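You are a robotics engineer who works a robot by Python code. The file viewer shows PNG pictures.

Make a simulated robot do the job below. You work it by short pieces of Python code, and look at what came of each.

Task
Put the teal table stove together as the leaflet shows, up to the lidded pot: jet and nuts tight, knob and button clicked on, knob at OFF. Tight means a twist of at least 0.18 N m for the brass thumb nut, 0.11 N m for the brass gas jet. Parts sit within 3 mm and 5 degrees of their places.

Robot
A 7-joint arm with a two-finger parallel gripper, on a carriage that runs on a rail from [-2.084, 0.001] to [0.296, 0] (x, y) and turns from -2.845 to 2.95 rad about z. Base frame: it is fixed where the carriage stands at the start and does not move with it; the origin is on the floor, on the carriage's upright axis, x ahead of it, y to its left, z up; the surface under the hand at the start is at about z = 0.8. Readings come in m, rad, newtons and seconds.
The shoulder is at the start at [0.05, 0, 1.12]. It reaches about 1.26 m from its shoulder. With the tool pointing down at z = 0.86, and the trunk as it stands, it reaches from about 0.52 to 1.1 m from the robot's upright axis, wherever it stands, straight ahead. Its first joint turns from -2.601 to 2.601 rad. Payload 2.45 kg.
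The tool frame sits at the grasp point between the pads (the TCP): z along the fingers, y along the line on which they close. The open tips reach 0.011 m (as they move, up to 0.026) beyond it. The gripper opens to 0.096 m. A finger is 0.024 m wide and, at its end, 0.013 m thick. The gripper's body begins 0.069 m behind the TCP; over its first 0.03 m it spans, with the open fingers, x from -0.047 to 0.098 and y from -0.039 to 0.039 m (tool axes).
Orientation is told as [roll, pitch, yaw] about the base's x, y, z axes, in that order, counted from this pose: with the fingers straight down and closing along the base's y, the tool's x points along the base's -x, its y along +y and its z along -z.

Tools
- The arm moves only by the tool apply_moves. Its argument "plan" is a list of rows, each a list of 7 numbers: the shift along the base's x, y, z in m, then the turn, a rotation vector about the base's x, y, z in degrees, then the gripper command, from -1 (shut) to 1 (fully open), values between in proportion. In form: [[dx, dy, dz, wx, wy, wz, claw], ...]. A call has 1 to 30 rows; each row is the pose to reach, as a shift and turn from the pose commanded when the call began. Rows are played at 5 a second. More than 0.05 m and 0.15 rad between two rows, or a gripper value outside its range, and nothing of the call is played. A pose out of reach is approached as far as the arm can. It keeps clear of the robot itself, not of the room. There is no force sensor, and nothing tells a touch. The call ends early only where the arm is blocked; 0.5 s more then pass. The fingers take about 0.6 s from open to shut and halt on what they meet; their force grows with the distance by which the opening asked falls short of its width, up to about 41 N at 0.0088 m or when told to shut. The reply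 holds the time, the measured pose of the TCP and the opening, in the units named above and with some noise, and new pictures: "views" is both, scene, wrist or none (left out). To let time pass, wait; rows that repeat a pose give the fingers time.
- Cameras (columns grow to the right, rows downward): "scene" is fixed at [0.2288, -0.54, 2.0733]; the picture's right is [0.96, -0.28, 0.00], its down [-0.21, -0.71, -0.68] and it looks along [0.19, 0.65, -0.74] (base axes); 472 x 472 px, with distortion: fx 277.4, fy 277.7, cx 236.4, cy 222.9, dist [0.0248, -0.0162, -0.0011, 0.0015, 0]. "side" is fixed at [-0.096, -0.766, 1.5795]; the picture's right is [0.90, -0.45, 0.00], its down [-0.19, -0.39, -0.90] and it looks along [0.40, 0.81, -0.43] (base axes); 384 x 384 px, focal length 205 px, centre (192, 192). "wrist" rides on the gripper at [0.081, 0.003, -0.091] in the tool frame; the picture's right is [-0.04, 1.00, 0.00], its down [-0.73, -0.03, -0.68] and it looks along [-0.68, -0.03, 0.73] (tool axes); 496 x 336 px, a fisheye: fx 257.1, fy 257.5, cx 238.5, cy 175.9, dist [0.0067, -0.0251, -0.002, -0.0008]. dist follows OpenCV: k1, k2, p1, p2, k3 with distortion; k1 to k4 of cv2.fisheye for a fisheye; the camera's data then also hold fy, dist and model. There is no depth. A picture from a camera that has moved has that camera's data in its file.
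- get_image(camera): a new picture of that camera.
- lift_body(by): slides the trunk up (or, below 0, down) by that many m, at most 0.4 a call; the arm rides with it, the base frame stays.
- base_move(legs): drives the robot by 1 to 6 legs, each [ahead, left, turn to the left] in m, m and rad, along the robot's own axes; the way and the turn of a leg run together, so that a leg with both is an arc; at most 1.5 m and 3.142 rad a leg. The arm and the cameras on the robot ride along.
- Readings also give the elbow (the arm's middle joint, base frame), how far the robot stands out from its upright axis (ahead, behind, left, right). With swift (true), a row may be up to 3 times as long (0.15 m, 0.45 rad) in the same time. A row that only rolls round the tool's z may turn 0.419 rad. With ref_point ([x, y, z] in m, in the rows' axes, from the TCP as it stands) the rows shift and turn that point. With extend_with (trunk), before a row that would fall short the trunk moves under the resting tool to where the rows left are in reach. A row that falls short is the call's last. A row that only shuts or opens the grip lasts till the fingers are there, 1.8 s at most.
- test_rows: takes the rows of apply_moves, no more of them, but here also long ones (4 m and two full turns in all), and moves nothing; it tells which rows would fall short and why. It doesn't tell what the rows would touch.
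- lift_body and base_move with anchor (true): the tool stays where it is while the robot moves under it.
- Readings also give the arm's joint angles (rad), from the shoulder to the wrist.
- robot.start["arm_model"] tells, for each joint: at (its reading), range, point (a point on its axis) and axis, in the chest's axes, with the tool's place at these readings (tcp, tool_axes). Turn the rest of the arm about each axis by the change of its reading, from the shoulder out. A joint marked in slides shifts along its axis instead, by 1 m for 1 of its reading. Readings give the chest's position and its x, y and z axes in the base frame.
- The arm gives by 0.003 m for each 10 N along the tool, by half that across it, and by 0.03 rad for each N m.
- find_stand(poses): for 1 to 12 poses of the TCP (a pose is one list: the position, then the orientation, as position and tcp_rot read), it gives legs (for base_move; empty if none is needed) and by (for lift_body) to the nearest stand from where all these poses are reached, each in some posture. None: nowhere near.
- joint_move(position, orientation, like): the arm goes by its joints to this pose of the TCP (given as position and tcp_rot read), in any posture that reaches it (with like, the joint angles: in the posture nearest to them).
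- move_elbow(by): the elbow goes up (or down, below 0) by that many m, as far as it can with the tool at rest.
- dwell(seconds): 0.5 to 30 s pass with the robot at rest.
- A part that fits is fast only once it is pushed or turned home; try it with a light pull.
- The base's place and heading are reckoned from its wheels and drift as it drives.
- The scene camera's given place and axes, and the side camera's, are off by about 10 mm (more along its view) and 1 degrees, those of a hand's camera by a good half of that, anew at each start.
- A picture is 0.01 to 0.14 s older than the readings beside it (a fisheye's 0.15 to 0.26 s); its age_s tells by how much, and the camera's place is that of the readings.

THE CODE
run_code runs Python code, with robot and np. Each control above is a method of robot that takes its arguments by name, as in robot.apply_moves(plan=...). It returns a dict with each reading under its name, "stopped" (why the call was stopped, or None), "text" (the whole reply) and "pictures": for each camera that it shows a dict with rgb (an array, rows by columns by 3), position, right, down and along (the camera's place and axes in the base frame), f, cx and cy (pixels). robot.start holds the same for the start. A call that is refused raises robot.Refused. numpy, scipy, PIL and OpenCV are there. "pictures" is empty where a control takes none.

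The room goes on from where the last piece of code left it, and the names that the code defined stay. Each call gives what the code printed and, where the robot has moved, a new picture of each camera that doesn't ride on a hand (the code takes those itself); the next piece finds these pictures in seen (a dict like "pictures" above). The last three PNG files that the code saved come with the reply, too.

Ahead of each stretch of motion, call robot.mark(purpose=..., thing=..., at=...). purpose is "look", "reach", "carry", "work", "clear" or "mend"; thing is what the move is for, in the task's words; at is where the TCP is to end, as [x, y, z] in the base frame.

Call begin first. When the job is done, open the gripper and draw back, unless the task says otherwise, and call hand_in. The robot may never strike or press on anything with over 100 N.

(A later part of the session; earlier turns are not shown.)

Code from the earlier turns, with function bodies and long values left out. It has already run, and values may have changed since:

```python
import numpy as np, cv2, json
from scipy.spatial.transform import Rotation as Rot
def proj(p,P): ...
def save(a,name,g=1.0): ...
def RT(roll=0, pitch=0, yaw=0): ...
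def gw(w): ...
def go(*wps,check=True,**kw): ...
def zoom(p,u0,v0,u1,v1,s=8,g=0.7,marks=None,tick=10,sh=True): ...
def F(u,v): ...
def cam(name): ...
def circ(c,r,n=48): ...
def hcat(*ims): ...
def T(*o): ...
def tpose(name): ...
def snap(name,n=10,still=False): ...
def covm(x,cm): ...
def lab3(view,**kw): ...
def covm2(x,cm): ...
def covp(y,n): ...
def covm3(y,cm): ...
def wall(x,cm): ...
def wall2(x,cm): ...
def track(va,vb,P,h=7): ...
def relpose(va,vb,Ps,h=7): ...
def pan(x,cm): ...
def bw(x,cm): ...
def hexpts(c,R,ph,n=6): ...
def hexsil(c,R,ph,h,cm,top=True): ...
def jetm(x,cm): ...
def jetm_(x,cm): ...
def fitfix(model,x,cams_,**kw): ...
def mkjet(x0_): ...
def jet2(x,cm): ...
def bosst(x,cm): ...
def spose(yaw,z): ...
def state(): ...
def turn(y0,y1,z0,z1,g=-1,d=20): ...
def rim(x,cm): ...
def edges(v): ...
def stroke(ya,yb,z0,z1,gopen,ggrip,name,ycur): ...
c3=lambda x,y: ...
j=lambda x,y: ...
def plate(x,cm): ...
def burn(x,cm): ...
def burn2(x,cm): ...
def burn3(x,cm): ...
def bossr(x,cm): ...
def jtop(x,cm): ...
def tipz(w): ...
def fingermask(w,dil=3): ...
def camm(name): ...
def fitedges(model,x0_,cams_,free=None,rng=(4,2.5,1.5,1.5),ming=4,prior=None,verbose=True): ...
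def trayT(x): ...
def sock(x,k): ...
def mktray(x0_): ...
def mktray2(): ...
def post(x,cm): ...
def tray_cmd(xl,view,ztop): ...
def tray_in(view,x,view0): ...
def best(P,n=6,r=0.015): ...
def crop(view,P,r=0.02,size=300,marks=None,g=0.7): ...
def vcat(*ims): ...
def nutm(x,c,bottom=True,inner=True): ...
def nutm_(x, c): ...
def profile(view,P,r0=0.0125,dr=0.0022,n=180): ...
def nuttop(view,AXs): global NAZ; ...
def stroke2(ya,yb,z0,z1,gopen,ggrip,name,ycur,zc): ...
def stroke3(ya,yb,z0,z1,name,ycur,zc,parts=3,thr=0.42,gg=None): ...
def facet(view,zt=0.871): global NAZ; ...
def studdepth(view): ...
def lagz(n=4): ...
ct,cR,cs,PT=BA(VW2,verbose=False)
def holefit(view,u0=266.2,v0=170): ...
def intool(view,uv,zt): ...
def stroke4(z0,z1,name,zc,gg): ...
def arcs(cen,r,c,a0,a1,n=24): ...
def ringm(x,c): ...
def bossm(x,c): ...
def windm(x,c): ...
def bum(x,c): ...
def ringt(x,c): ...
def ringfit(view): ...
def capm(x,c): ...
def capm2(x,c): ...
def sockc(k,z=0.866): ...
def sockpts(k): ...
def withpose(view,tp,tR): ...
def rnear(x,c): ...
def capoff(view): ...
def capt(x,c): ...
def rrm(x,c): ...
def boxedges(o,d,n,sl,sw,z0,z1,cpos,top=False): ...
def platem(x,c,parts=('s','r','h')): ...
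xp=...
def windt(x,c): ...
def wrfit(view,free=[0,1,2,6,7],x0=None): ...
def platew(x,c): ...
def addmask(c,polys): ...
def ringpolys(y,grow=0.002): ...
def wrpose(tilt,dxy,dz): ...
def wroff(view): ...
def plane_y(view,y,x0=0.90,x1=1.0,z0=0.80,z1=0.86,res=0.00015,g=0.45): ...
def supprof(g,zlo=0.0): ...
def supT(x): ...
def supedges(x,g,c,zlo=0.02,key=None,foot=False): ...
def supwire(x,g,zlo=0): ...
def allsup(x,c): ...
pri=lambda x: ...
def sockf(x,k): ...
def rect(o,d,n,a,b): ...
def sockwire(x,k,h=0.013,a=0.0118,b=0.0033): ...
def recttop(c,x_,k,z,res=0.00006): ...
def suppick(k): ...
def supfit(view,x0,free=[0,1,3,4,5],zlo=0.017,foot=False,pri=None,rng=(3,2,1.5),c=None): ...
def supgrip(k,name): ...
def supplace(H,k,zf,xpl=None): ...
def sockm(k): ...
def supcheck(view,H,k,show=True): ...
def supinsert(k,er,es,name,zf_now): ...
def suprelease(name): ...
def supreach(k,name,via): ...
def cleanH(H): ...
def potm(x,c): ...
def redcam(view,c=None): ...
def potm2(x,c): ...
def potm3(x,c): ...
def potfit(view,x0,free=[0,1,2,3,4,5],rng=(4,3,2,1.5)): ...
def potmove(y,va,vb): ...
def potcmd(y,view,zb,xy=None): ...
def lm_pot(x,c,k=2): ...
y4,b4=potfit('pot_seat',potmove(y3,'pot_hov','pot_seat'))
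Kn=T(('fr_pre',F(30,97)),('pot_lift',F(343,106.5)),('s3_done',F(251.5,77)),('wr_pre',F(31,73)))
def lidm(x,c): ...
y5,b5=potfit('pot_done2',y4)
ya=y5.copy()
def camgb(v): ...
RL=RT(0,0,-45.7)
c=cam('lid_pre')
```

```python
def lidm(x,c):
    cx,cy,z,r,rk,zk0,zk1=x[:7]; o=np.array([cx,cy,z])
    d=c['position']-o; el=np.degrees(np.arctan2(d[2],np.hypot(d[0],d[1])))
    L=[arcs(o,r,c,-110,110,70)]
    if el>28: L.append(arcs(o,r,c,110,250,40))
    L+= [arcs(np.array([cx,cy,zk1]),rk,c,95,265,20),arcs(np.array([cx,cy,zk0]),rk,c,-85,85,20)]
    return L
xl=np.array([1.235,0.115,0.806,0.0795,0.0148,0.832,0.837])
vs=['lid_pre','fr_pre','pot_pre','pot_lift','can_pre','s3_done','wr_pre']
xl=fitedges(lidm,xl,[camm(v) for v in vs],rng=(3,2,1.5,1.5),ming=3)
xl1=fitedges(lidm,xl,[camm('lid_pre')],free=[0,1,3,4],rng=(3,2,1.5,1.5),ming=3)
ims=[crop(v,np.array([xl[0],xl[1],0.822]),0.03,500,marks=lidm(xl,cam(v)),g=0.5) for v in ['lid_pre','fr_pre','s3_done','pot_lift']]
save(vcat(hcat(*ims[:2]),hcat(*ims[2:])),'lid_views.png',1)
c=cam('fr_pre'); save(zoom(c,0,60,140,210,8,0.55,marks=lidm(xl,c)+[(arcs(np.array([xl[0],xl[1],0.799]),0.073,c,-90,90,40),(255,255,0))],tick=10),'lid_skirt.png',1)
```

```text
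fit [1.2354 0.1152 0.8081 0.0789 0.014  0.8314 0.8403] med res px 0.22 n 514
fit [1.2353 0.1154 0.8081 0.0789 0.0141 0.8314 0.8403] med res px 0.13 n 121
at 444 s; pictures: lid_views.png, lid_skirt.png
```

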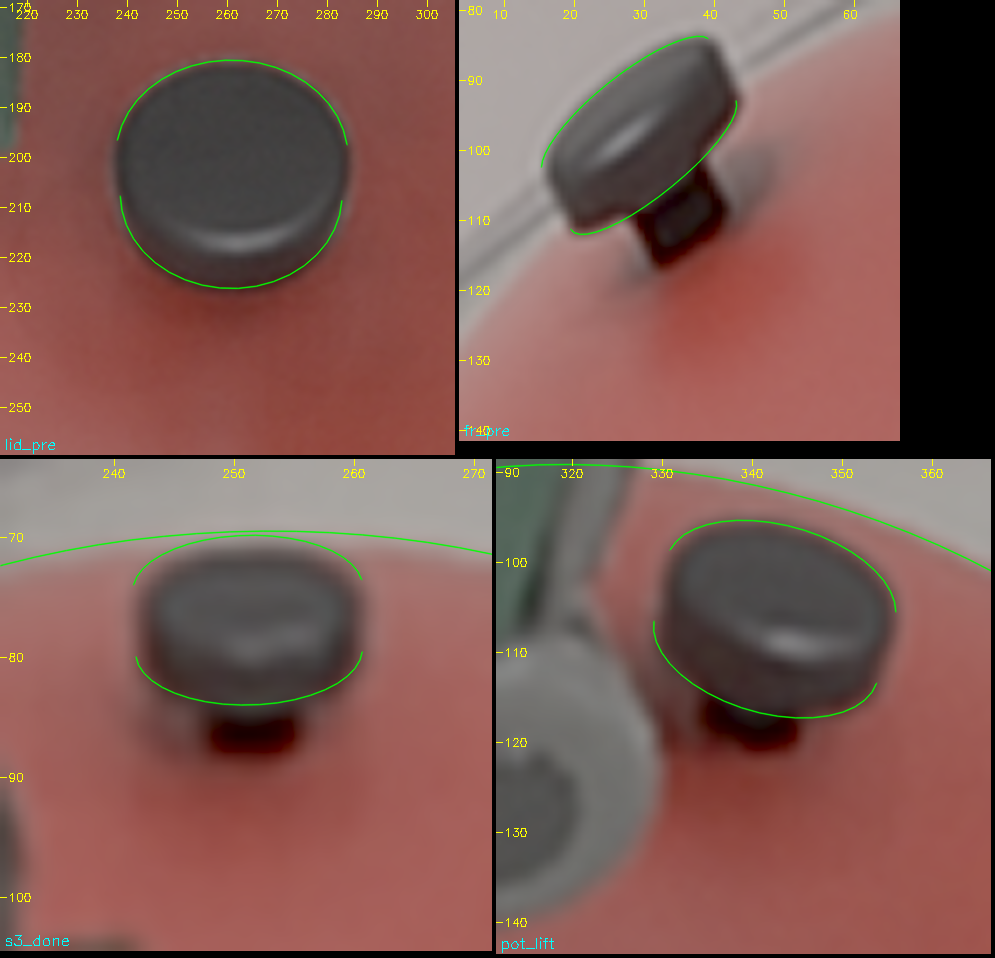

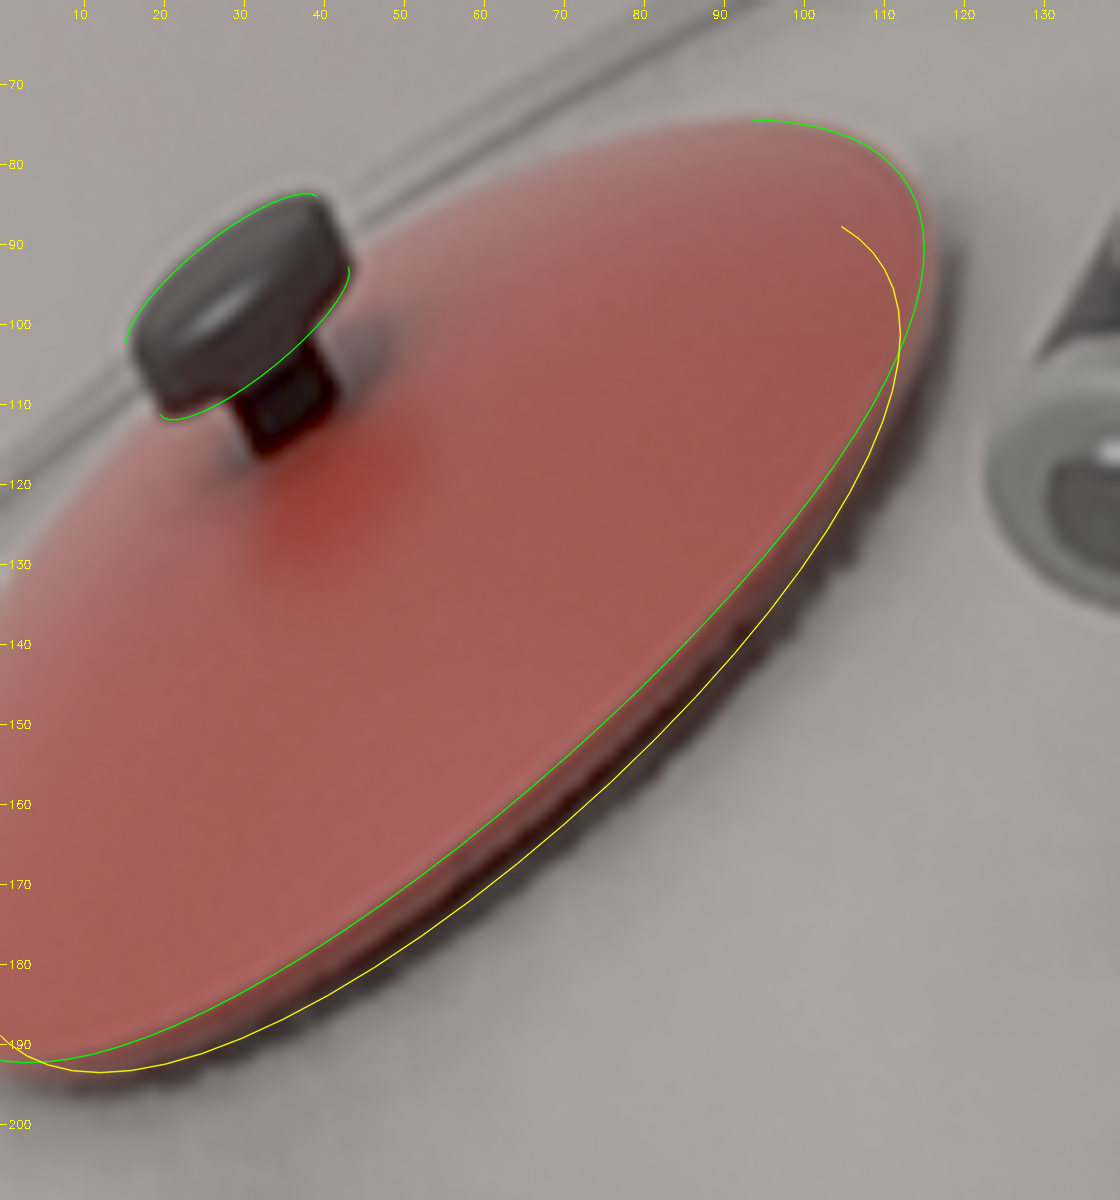

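```python
robot.mark(purpose='reach',thing='lid',at=[1.2353,0.1153,0.852])
go(([1.2371,0.1154,0.8512],RL,gw(0.042),0.018),(None,None,None))
state()
go((None,None,-1))
state()
snap('lid_grip',still=True)
xg=fitedges(lidm,xl,[camm('lid_grip')],free=[0,1,2],rng=(3,2,1.5,1.5),ming=3)
c=cam('lid_grip')
save(zoom(c,60,40,460,336,3,0.7,marks=lidm(xg,c),tick=20),'lid_grip.png',1)
```

```text
t 444.6 cmd [1.2371 0.1154 0.8512] err mm [-1.4 -0.5  1.7] deg [-0.04  0.37  0.09] grip 0.0421 q [-0.117, 1.518, 0.26, 0.26, 0.0, -1.525, 0.915] 
   z 0.8524  dxyz [-1.4 -0.9  1.2] lag deg [-0.04  0.38  0.01] q7 0.915
t 445.5 cmd [1.2371 0.1154 0.8512] err mm [-1.4 -0.6  1.7] deg [-0.2   0.45  0.15] grip 0.0292 q [-0.117, 1.518, 0.26, 0.26, -0.002, -1.525, 0.915] 
   z 0.8524  dxyz [-1.4 -1.2  1.2] lag deg [-0.17  0.4   0.04] q7 0.915
lid_grip tool [1.2357 0.1151 0.8522] [ -0.42   0.14 -45.64] - cmd mm [-1.4 -0.3  1. ] [-0.19  0.4   0.06]
fit [1.2356 0.1148 0.808  0.0789 0.014  0.8314 0.8403] med res px 0.14 n 102
at 446 s; pictures: scene, side, lid_grip.png
```

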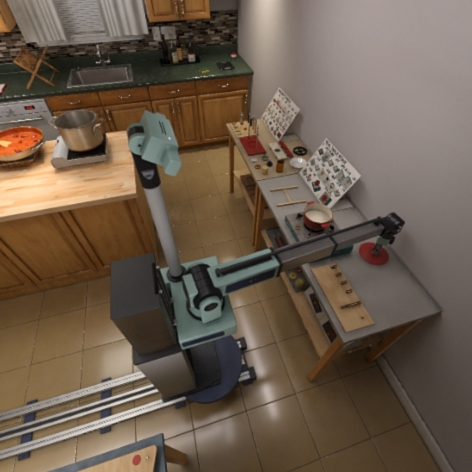

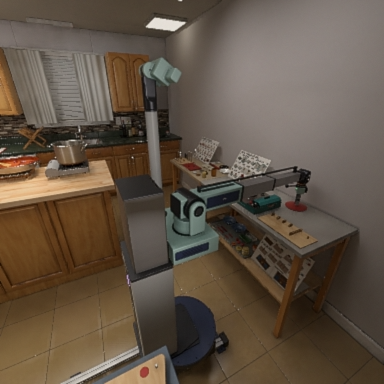

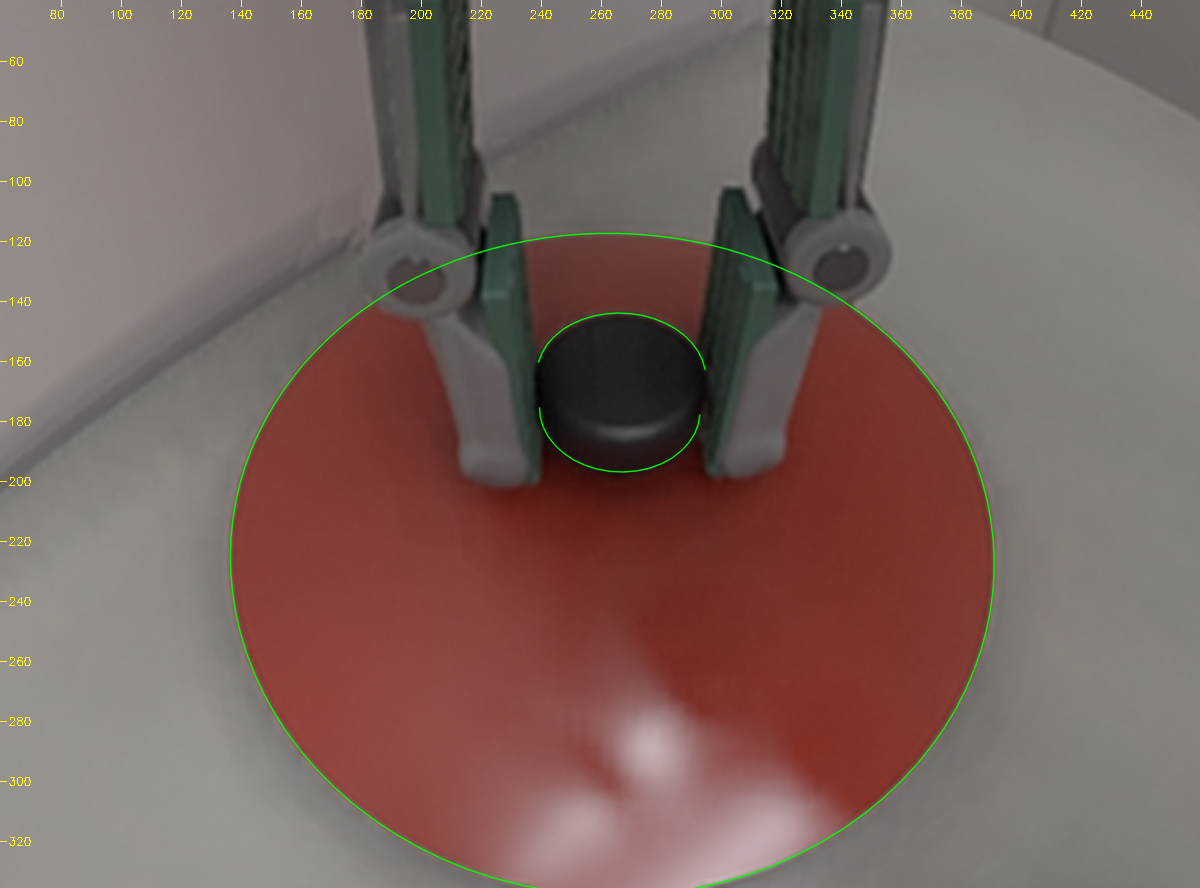

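```python
robot.mark(purpose='carry',thing='lid',at=[0.9862,0.3638,1.008])
go(([1.236,0.1165,0.875],RL,None,0.024),([1.232,0.12,0.92],RL,None),([1.2,0.15,0.99],RL,None),([1.14,0.21,1.035],RL,None),([1.03,0.32,1.035],RL,None),([0.995,0.355,1.028],RL,None,0.03),([0.9858,0.3636,1.0205],RL,None))
state()
snap('lid_hov',still=True)
def lidm6(x,c):
    cx,cy,z,r,rk,zk0,zk1,rx,ry=x[:9]; o=np.array([cx,cy,z]); R=Rot.from_rotvec([rx,ry,0]).as_matrix()
    L=[arcs(o,r,c,-110,110,70),arcs(o,r,c,110,250,40),arcs(o+[0,0,zk1],rk,c,95,265,20),arcs(o+[0,0,zk0],rk,c,-85,85,20)]
    return [o+(l-o)@R.T for l in L]
def lidmove(y,va,vb):
    tp0,tR0=tpose(va); tp,tR=tpose(vb); M=tR@tR0.T; z=y.copy(); z[:3]=tp+M@(y[:3]-tp0)
    n=M@Rot.from_rotvec([y[7],y[8],0]).as_matrix()[:,2]; z[7:9]=np.cross([0,0,1],n)[:2]; return z
lg=np.array([*xg[:5],xg[5]-xg[2],xg[6]-xg[2],0,0])
lh0=lidmove(lg,'lid_grip','lid_hov'); print('rigid',lh0)
lh=fitedges(lidm6,lh0,[camm('lid_hov')],free=[0,1,2,7,8],rng=(3,2,1.5,1.5),ming=3)
c=cam('lid_hov')
save(zoom(c,0,0,496,336,2,0.7,marks=lidm6(lh,c)+[(l,(255,255,0)) for l in potm3(y4,c)[2:]+lm_pot(xp,c)],tick=50),'lid_hov.png',1)
```

```text
t 449.7 cmd [0.9858 0.3636 1.0205] err mm [-0.6  0.   0.4] deg [-0.08  0.41  0.04] grip 0.0289 q [-0.466, 1.714, 0.178, 0.178, 0.0, -1.721, 1.264] 
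   z 1.0205  dxyz [-0.5 -0.7 -0. ] lag deg [-0.15  0.37 -0.01] q7 1.264
lid_hov tool [0.9856 0.3639 1.0203] [ -0.32   0.22 -45.66] - cmd mm [-0.2  0.3 -0.2] [-0.06  0.38  0.04]
rigid [ 0.9855  0.3637  0.9762  0.0789  0.014   0.0234  0.0323  0.0023 -0.0004]
fit [ 0.9856  0.3638  0.9761  0.0789  0.014   0.0234  0.0323 -0.0057 -0.0012] med res px 0.16 n 104
at 450 s; pictures: scene, side, lid_hov.png
```

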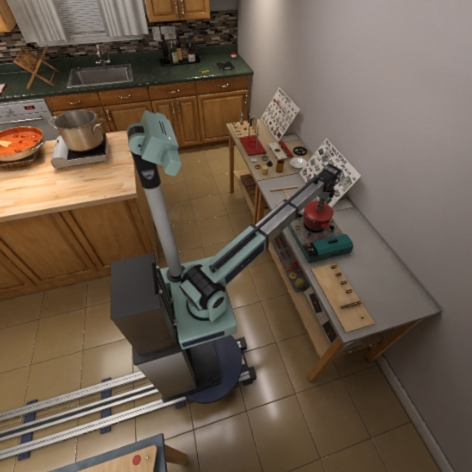

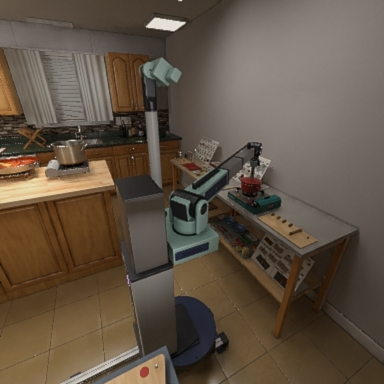

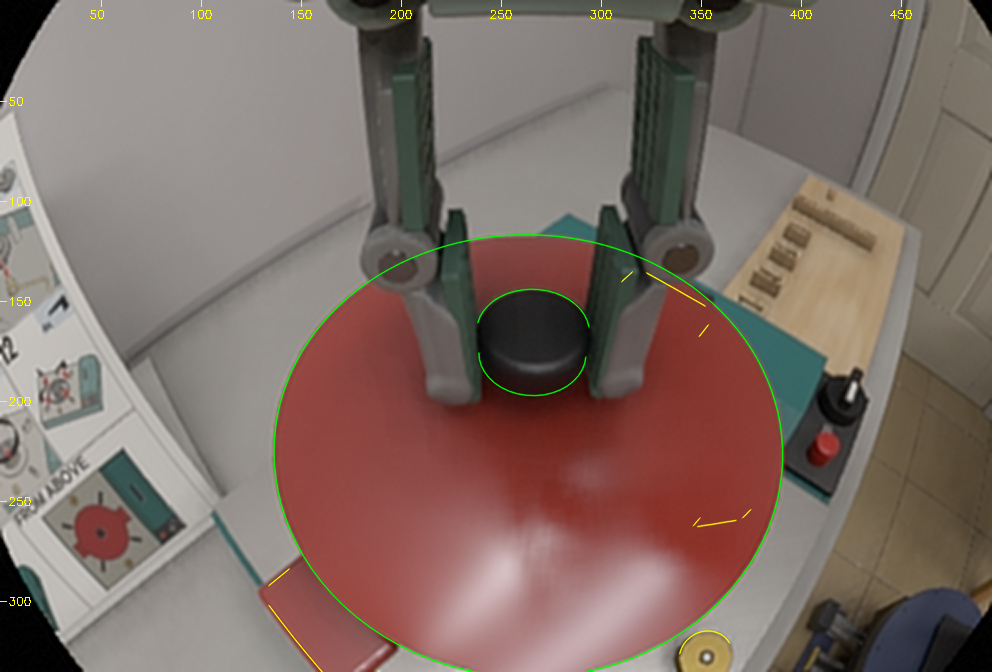

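```python
def nutc(x,c): 
    a=np.radians(np.linspace(0,360,48)); return [np.array(x[:3])+x[3]*np.c_[np.cos(a),np.sin(a),0*a]]
for v in ['pot_seat','pot_done2','lid_hov']:
    n_=fitedges(nutc,[0.8784,0.3642,0.8708,0.0129],[camm(v)],free=[0,1],rng=(3,2,1.5),ming=5,verbose=False); print(v,'nut shift',np.round((n_[:2]-[0.8784,0.3642])*1000,2))
ypd=y4.copy(); ypd[:6]=[0.9878,0.3646,0.9605,0,0,-0.016]; ypd[7]=0.0746
def hwire(y,s=1):
    cx,cy,zt,rx,ry,yaw,ro,ri,rb,H,hl,hw,hz,ht=y[:14]; o=np.array([cx,cy,zt-hz]); d=s*np.array([-np.sin(yaw),np.cos(yaw),0]); n=np.array([d[1],-d[0],0])
    return [np.array([o+d*0.074+n*hw,o+d*hl+n*hw,o+d*hl-n*hw,o+d*0.074-n*hw])]
yq=y4.copy(); yq[3:5]=0
a=zoom(cam('lid_hov'),115,260,215,336,6,0.6,marks=hwire(yq),tick=10)
b=zoom(cam('pot_done2'),30,250,110,330,6,0.6,marks=hwire(ypd),tick=10)
d=zoom(cam('lid_hov'),330,300,380,336,8,0.7,marks=nutc([0.8784,0.3642,0.8708,0.0129],None),tick=10)
save(hcat(a,b,d),'lid_chk.png',1)
```

```text
pot_seat nut shift [ 0.27 -0.7 ]
pot_done2 nut shift [0.02 1.29]
lid_hov nut shift [-0.31 -0.28]
at 450 s; pictures: lid_chk.png
```

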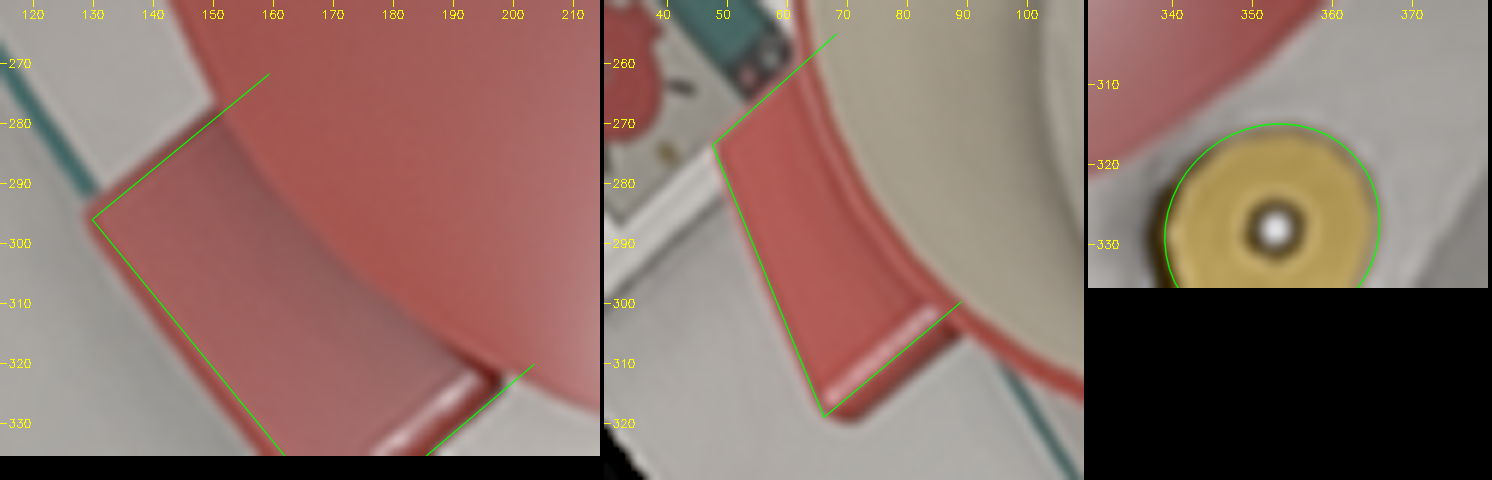

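```python
def camL(v):
    c=camm(v); a=c['rgb'].astype(np.float32); L=a@np.array([.299,.587,.114],np.float32); c['rgb']=np.dstack([L,L,L]); return c
def potm4(x,c):
    cx,cy,zt,rx,ry,yaw,ro,ri,rb,H,hl,hw,hz,ht=x[:14]; o=np.array([cx,cy,zt]); R=Rot.from_rotvec([rx,ry,0]).as_matrix()
    L=[arcs(o,ri,c,-90,90,70),arcs(o,ri,c,90,270,70)]
    return [(o+(l-o)@R.T,POL) for l in L]
c=camL('pot_done2'); uv=proj(c,arcs(ypd[:3],ypd[7],c,-75,75,10)); tg=np.gradient(uv,axis=0); n=np.c_[tg[:,1],-tg[:,0]]
POL=int(np.sign(np.sum(n*(proj(c,ypd[:3][None])-uv)))); print('pol',POL)
for v in ['pot_seat','pot_done','pot_done2']:
    y_=yq.copy() if v=='pot_seat' else ypd.copy()
    for z in (0.9605,0.9615):
        y_[2]=z; r_=fitedges(potm4,y_,[camL(v)],free=[0,1,7],rng=(2.5,2,1.5),ming=3,verbose=False); print(v,z,r_[[0,1,7]])
    r_=fitedges(potm4,y_,[camL(v)],free=[0,1,2,3,4],rng=(2.5,2,1.5),ming=3,verbose=False); print(v,'free tilt, ri',r_[7],r_[:3],np.degrees(r_[3:5]))
yj=fitedges(potm4,ypd,[camL(v) for v in ['pot_seat','pot_done','pot_done2']],free=[0,1,2,7],rng=(2.5,2,1.5),ming=3)
for k in ['y0','y1','y2','y3']: print(k,globals()[k])
```

```text
pol 1
pot_seat 0.9605 [0.9863 0.3637 0.0744]
pot_seat 0.9615 [0.9848 0.3639 0.0734]
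pot_seat free tilt, ri 0.07443033266376872 [0.9866 0.3638 0.9601] [ 0.202  -0.2013]
pot_done 0.9605 [0.9893 0.3647 0.0758]
pot_done 0.9615 [0.9883 0.3648 0.0752]
pot_done free tilt, ri 0.0746 [0.9874 0.3649 0.9627] [-0.2331 -0.0241]
pot_done2 0.9605 [0.9879 0.3646 0.0747]
pot_done2 0.9615 [0.987  0.3647 0.0741]
pot_done2 free tilt, ri 0.0746 [0.9878 0.3646 0.9607] [-0.038   0.0366]
fit [ 0.9939  0.3641  0.9554  0.      0.     -0.016   0.0833  0.0788  0.0737  0.0549  0.1     0.0208  0.0088  0.005 ] med res px 0.38 n 334
y0 [ 1.2424  0.3265  0.8592 -0.0057 -0.0156  0.1063  0.0833  0.0744  0.0737  0.0549  0.1     0.0208  0.0088  0.005 ]
y1 [ 1.2421  0.3251  0.86   -0.0011  0.0036  0.105   0.0833  0.0744  0.0737  0.0549  0.1     0.0208  0.0088  0.005 ]
y2 [ 1.2425  0.3254  0.9042 -0.0476  0.0543  0.1036  0.0833  0.0744  0.0737  0.0549  0.1     0.0208  0.0088  0.005 ]
y3 [ 0.988   0.3631  0.968   0.0024  0.003  -0.008   0.0833  0.0744  0.0737  0.0549  0.1     0.0208  0.0088  0.005 ]
at 450 s; pictures: none, as the robot has not moved
```

```python
robot.mark(purpose='carry',thing='lid',at=[0.9866,0.3642,1.008])
go(([0.9868,0.3643,1.0165],RL,None),([0.9868,0.3643,1.0110],RL,None,0.003))
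state()
snap('lid_in',still=True); state()
li=fitedges(lidm6,lidmove(lh,'lid_hov','lid_in'),[camm('lid_in')],free=[0,1,2,7,8],rng=(3,2,1.5,1.5),ming=3); print('rigid',lidmove(lh,'lid_hov','lid_in'))
n_=fitedges(nutc,[0.8784,0.3642,0.8708,0.0129],[camm('lid_in')],free=[0,1],rng=(3,2,1.5),ming=5,verbose=False); print('nut shift',np.round((n_[:2]-[0.8784,0.3642])*1000,2))
c=cam('lid_in')
save(zoom(c,100,90,440,336,3,0.7,marks=lidm6(li,c)+[(l,(255,255,0)) for l in hwire(yq)],tick=20),'lid_in.png',1)
```

```text
t 451.4 cmd [0.9868 0.3643 1.011 ] err mm [ 0.5 -0.4 -2. ] deg [0.   0.41 0.04] grip 0.0289 q [-0.466, 1.702, 0.178, 0.178, 0.002, -1.709, 1.264] 
   z 1.0099  dxyz [-0.  -0.7 -1.1] lag deg [-0.05  0.4   0.  ] q7 1.264
lid_in tool [0.9867 0.3646 1.0095] [ -0.3    0.26 -45.66] - cmd mm [-0.1  0.3 -1.5] [-0.02  0.39  0.04]
   z 1.0098  dxyz [ 0.  -0.7 -1.2] lag deg [-0.05  0.4   0.  ] q7 1.264
fit [ 0.9867  0.3646  0.9654  0.0789  0.014   0.0234  0.0323 -0.0056  0.0001] med res px 0.14 n 102
rigid [ 0.9867  0.3646  0.9654  0.0789  0.014   0.0234  0.0323 -0.005  -0.0009]
nut shift [-0.77  0.08]
at 452 s; pictures: scene, side, lid_in.png
```

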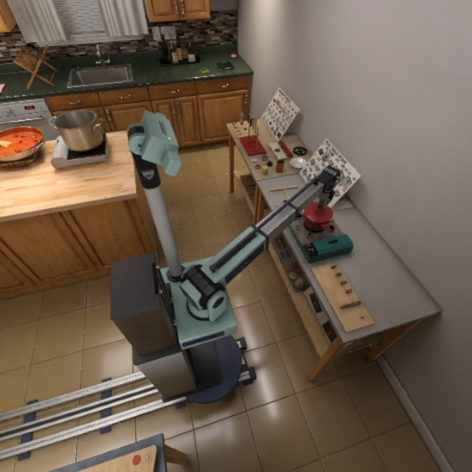

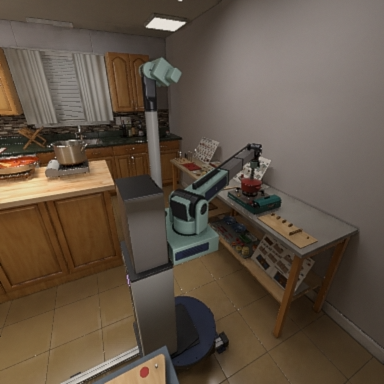

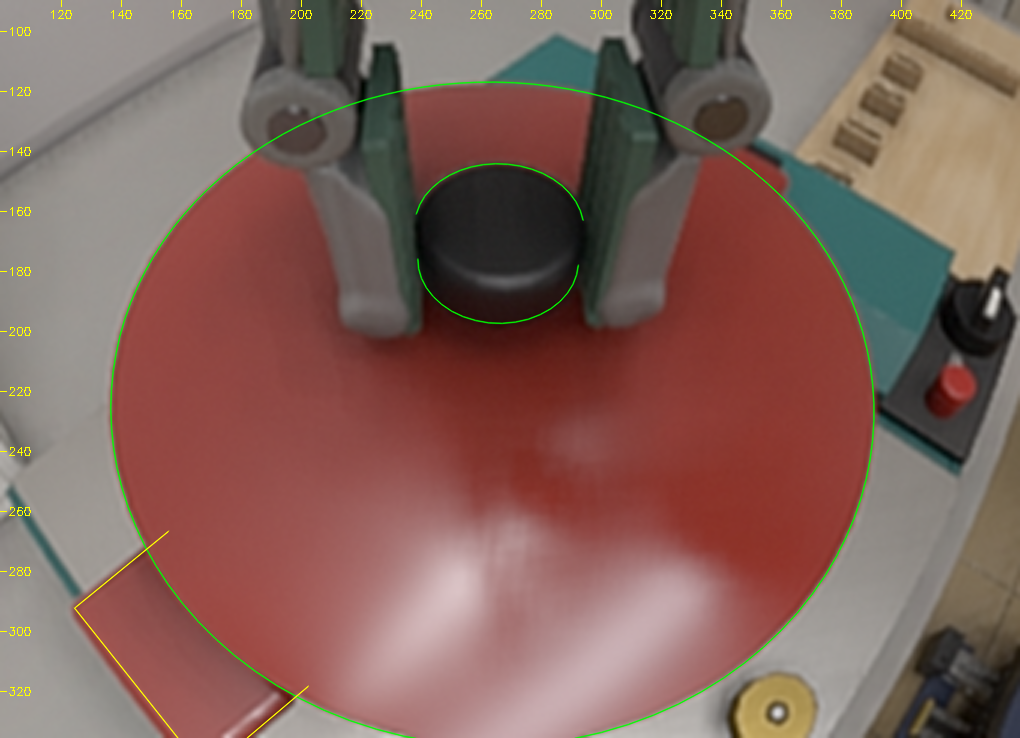

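```python
go(([0.9859,0.3634,1.0105],RL,None),([0.9859,0.3634,1.0072],RL,None,0.002))
state()
snap('lid_seat',still=True); state()
ls=fitedges(lidm6,lidmove(li,'lid_in','lid_seat'),[camm('lid_seat')],free=[0,1,2,7,8],rng=(3,2,1.5,1.5),ming=3); print('rigid',lidmove(li,'lid_in','lid_seat'))
n_=fitedges(nutc,[0.8784,0.3642,0.8708,0.0129],[camm('lid_seat')],free=[0,1],rng=(3,2,1.5),ming=5,verbose=False); print('nut shift',np.round((n_[:2]-[0.8784,0.3642])*1000,2))
c=cam('lid_seat')
save(zoom(c,100,90,440,336,3,0.7,marks=lidm6(ls,c)+[(l,(255,255,0)) for l in hwire(yq)+hwire(yq,-1)],tick=20),'lid_in.png',1)
```

```text
t 452.8 cmd [0.9859 0.3634 1.0072] err mm [-0.1  0.2  0.4] deg [0.   0.41 0.04] grip 0.0292 q [-0.466, 1.698, 0.178, 0.178, 0.002, -1.703, 1.264] 
   z 1.0074  dxyz [0.7 0.3 0.2] lag deg [-0.02  0.34  0.  ] q7 1.264
lid_seat tool [0.9864 0.3643 1.0072] [ -0.29   0.21 -45.67] - cmd mm [0.5 0.9 0. ] [-0.05  0.36  0.03]
   z 1.0073  dxyz [0.7 0.3 0.1] lag deg [-0.02  0.34  0.  ] q7 1.264
fit [ 0.9865  0.3643  0.963   0.0789  0.014   0.0234  0.0323 -0.0061 -0.0006] med res px 0.15 n 101
rigid [ 0.9865  0.3643  0.9631  0.0789  0.014   0.0234  0.0323 -0.0061 -0.0005]
nut shift [-0.42 -0.02]
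at 453 s; pictures: scene, side, lid_in.png
```

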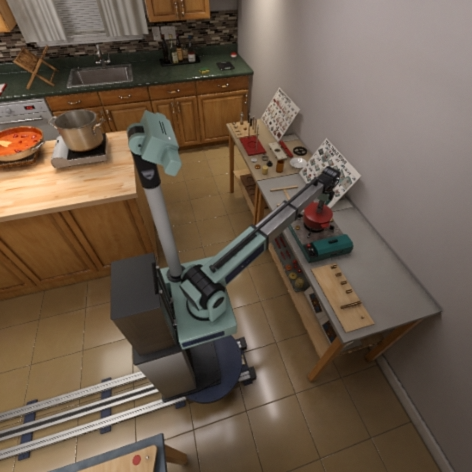

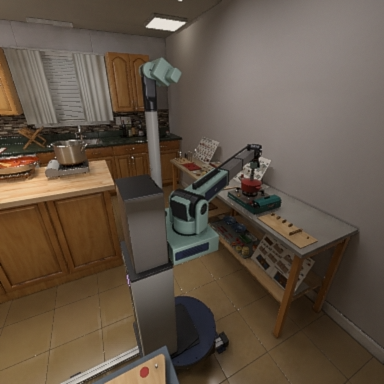

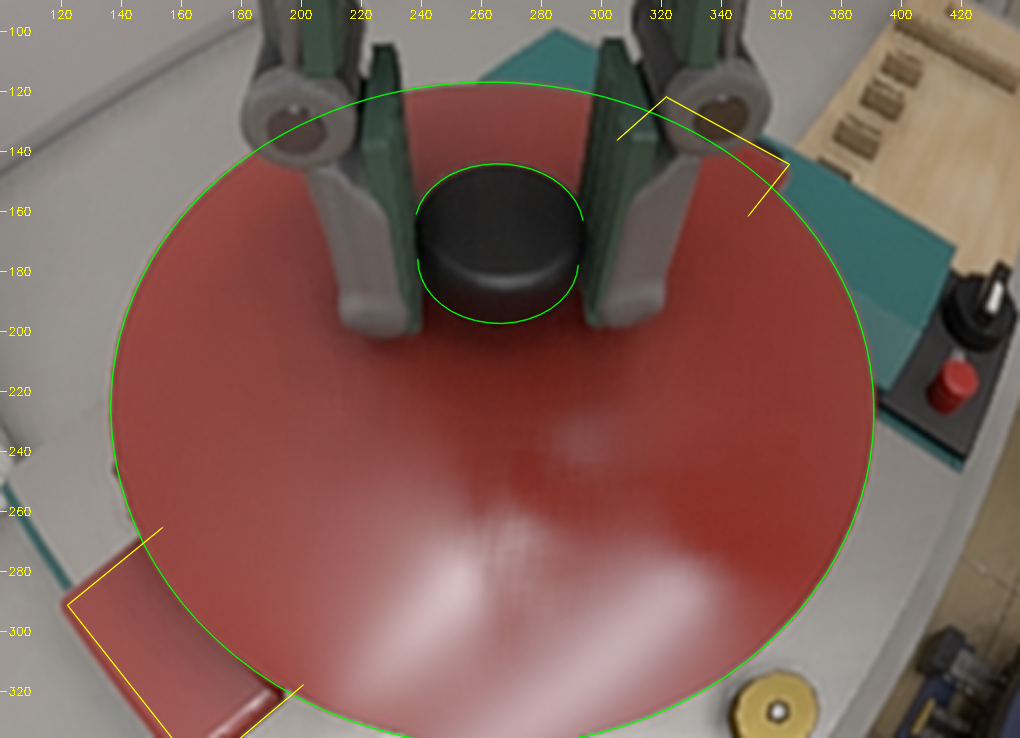

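```python
robot.mark(purpose='clear',thing='lid',at=[0.85,0.37,1.11])
go((None,None,gw(0.048)),(None,None,None),([0.9859,0.3634,1.05],RL,gw(0.06),0.024),([0.95,0.365,1.09],RL,gw(0.085)),([0.85,0.37,1.11],RL,1))
state()
snap('final',still=True)
c=cam('final')
lf=fitedges(lidm6,ls,[camm('final')],free=[0,1,2,7,8],rng=(3,2,1.5,1.5),ming=3)
save(zoom(c,0,0,496,336,2,0.7,tick=50),'final.png',1)
save(zoom(c,60,110,400,336,4,0.7,marks=lidm6(lf,c)+[(l,(255,255,0)) for l in hwire(yq)+hwire(yq,-1)+nutc([0.8784,0.3642,0.8708,0.0129],None)+[sockwire(xp,k,h=xp[7])[0] for k in (1,2)]],tick=20),'final2.png',1)
```

```text
t 456.3 cmd [0.85 0.37 1.11] err mm [-0.4  0.2  0. ] deg [-0.08  0.08  0.09] grip 0.0961 q [-0.564, 1.861, 0.131, 0.131, 0.0, -1.862, 1.361] 
   z 1.1102  dxyz [-0.3  0.   0.2] lag deg [-0.05  0.06  0.05] q7 1.361
final tool [0.8496 0.371  1.1101] [ -0.1    0.02 -45.67] - cmd mm [-0.4  1.   0.1] [-0.05  0.09  0.03]
fit [ 0.986   0.3639  0.9624  0.0789  0.014   0.0234  0.0323 -0.0033  0.0015] med res px 0.16 n 99
at 457 s; pictures: scene, side, final.png, final2.png
```

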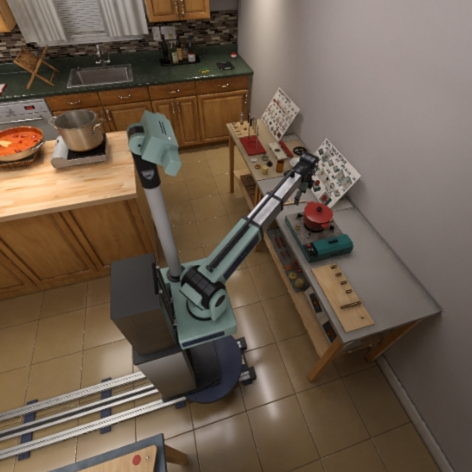

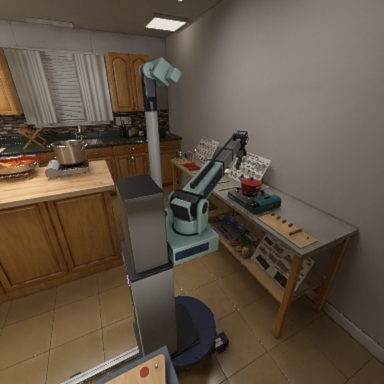

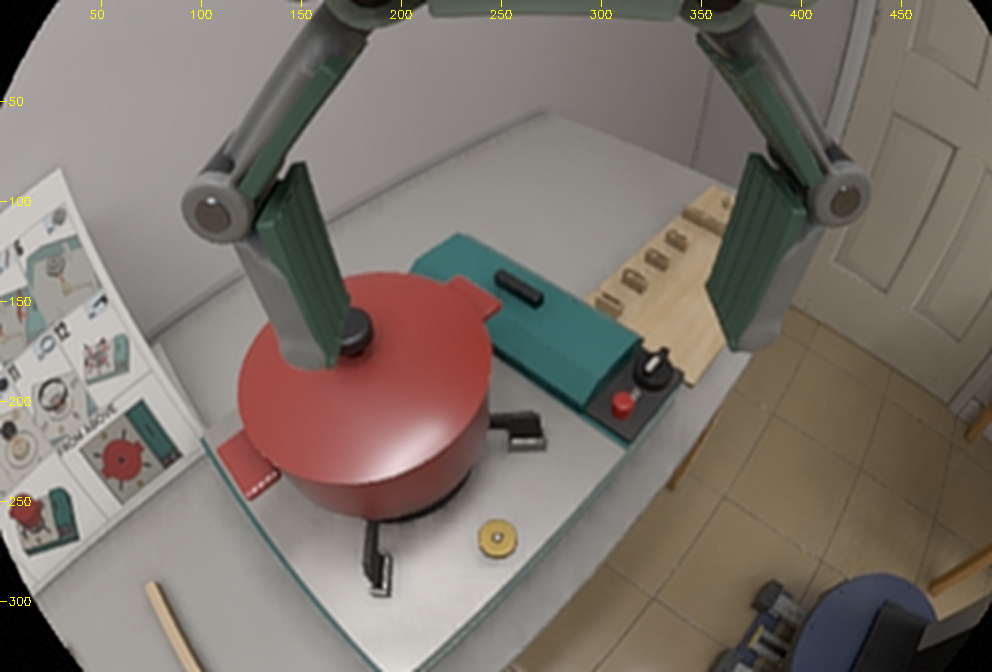

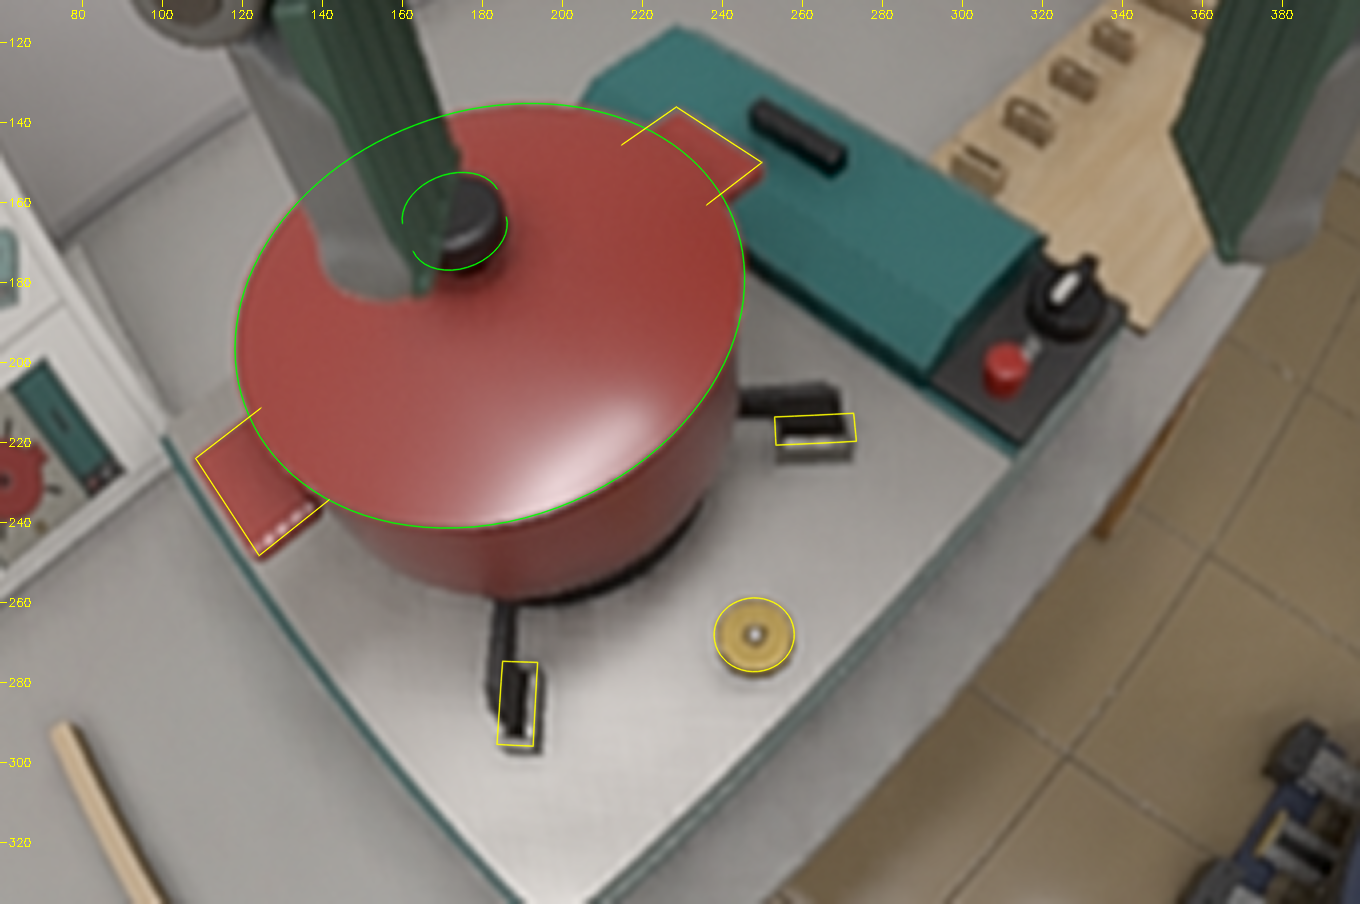

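```python
print([k for k in PT] )
Pk=None
for k in PT:
    if 'kn' in k or 'btn' in k or 'stem' in k: print(k,PT[k])
Pk=T(('final',F(326,182)),('lid_seat',F(431,189.5)),('pot_done2',F(387,185)))
ims=[crop(v,Pk-[0,-0.012,0.012],0.045,480,g=0.55) for v in ['kn_done','pot_seat','final']]
s0=robot.start['pictures']['scene']['rgb']; s1=robot.get_image(camera='scene')['pictures']['scene']['rgb']
up=lambda a: cv2.resize(np.ascontiguousarray(a[70:350,210:450]),None,fx=3,fy=3,interpolation=cv2.INTER_CUBIC)
save(hcat(*ims),'knob_chk.png',1); save(hcat(up(s0),up(s1)),'room_chk.png',1)
```

```text
['stemL', 'stemR', 'jetstud', 'rearstud', 'nut1', 'nut2', 'brl', 'bfl', 'bodyRL', 'bodyRR', 'lidknob', 'trayhole', 'jettop', 'button', 'leafBR', 'traycorner', 'L0', 'L1', 'L2', 'L3', 'L4', 'L5', 'L6', 'L7', 'L8', 'L9', 'L10', 'L11', 'L12', 'L13', 'L14', 'L15', 'L16', 'L17', 'L18', 'L19', 'L20', 'L21', 'L22', 'L23', 'L24', 'L25', 'L26', 'L27', 'L28', 'L29', 'L30', 'panFR', 'panRR', 'panFL', 'O', 'frontstud', 'bfr', 'k1', 'k2', 'stopL', 'stopR', 'stopLfoot', 'ribFL_top', 'ribFR_top', 'ribNR_top', 'ribNL_foot', 'ribFL_foot', 'forkR_rearout', 'forkR_rearin', 'forkL_rearin', 'forkL_rearout', 'cutR_near_out', 'cutR_near_in', 'cutR_far_out', 'cutR_far_low', 'cutL_far_in', 'cutL_far_out', 'cutL_far_low', 'bayRR_in', 'bayRL_in', 'boss', 'fhole']
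stemL [0.8784 0.225  0.8679]
stemR [0.8782 0.179  0.8689]
lidknob [1.2348 0.1148 0.8383]
[0.878  0.1847 0.8815] [[0.1, 0.8], [0.2, 1.2], [-0.5, -2.5]]
at 457 s; pictures: knob_chk.png, room_chk.png
```

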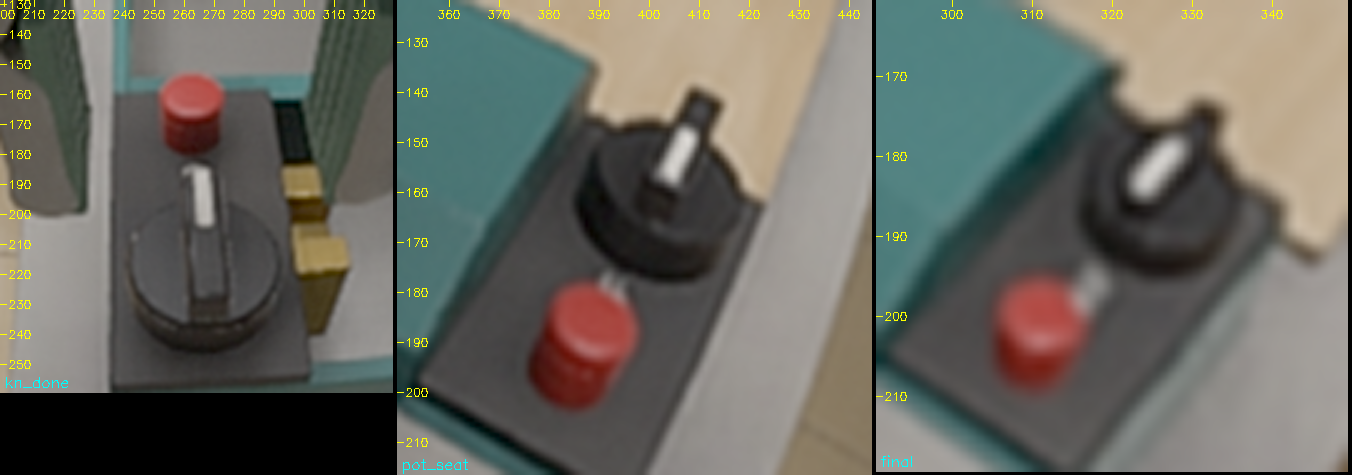

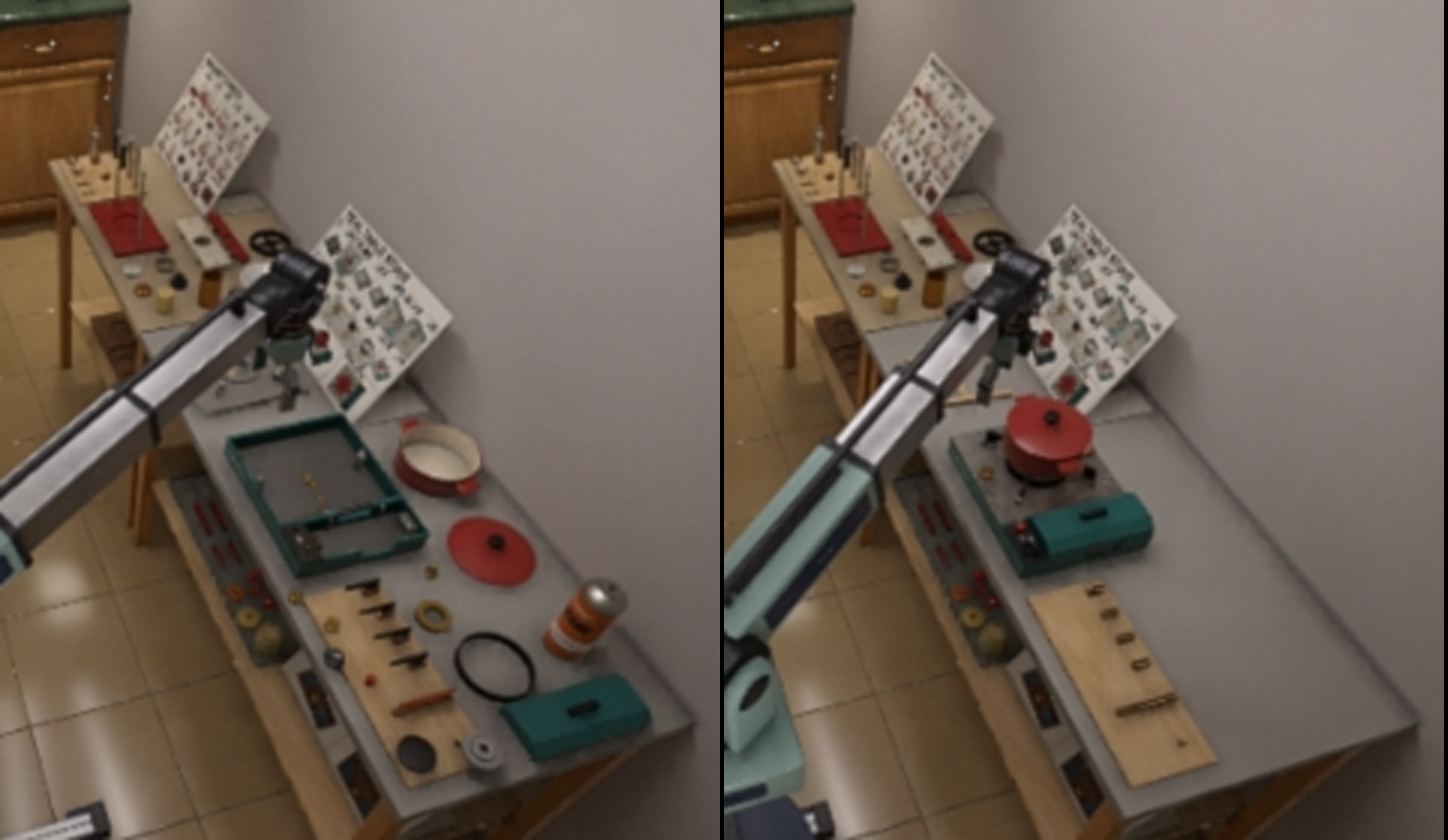

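Request:
hand_in()

```text
Handed in.
```

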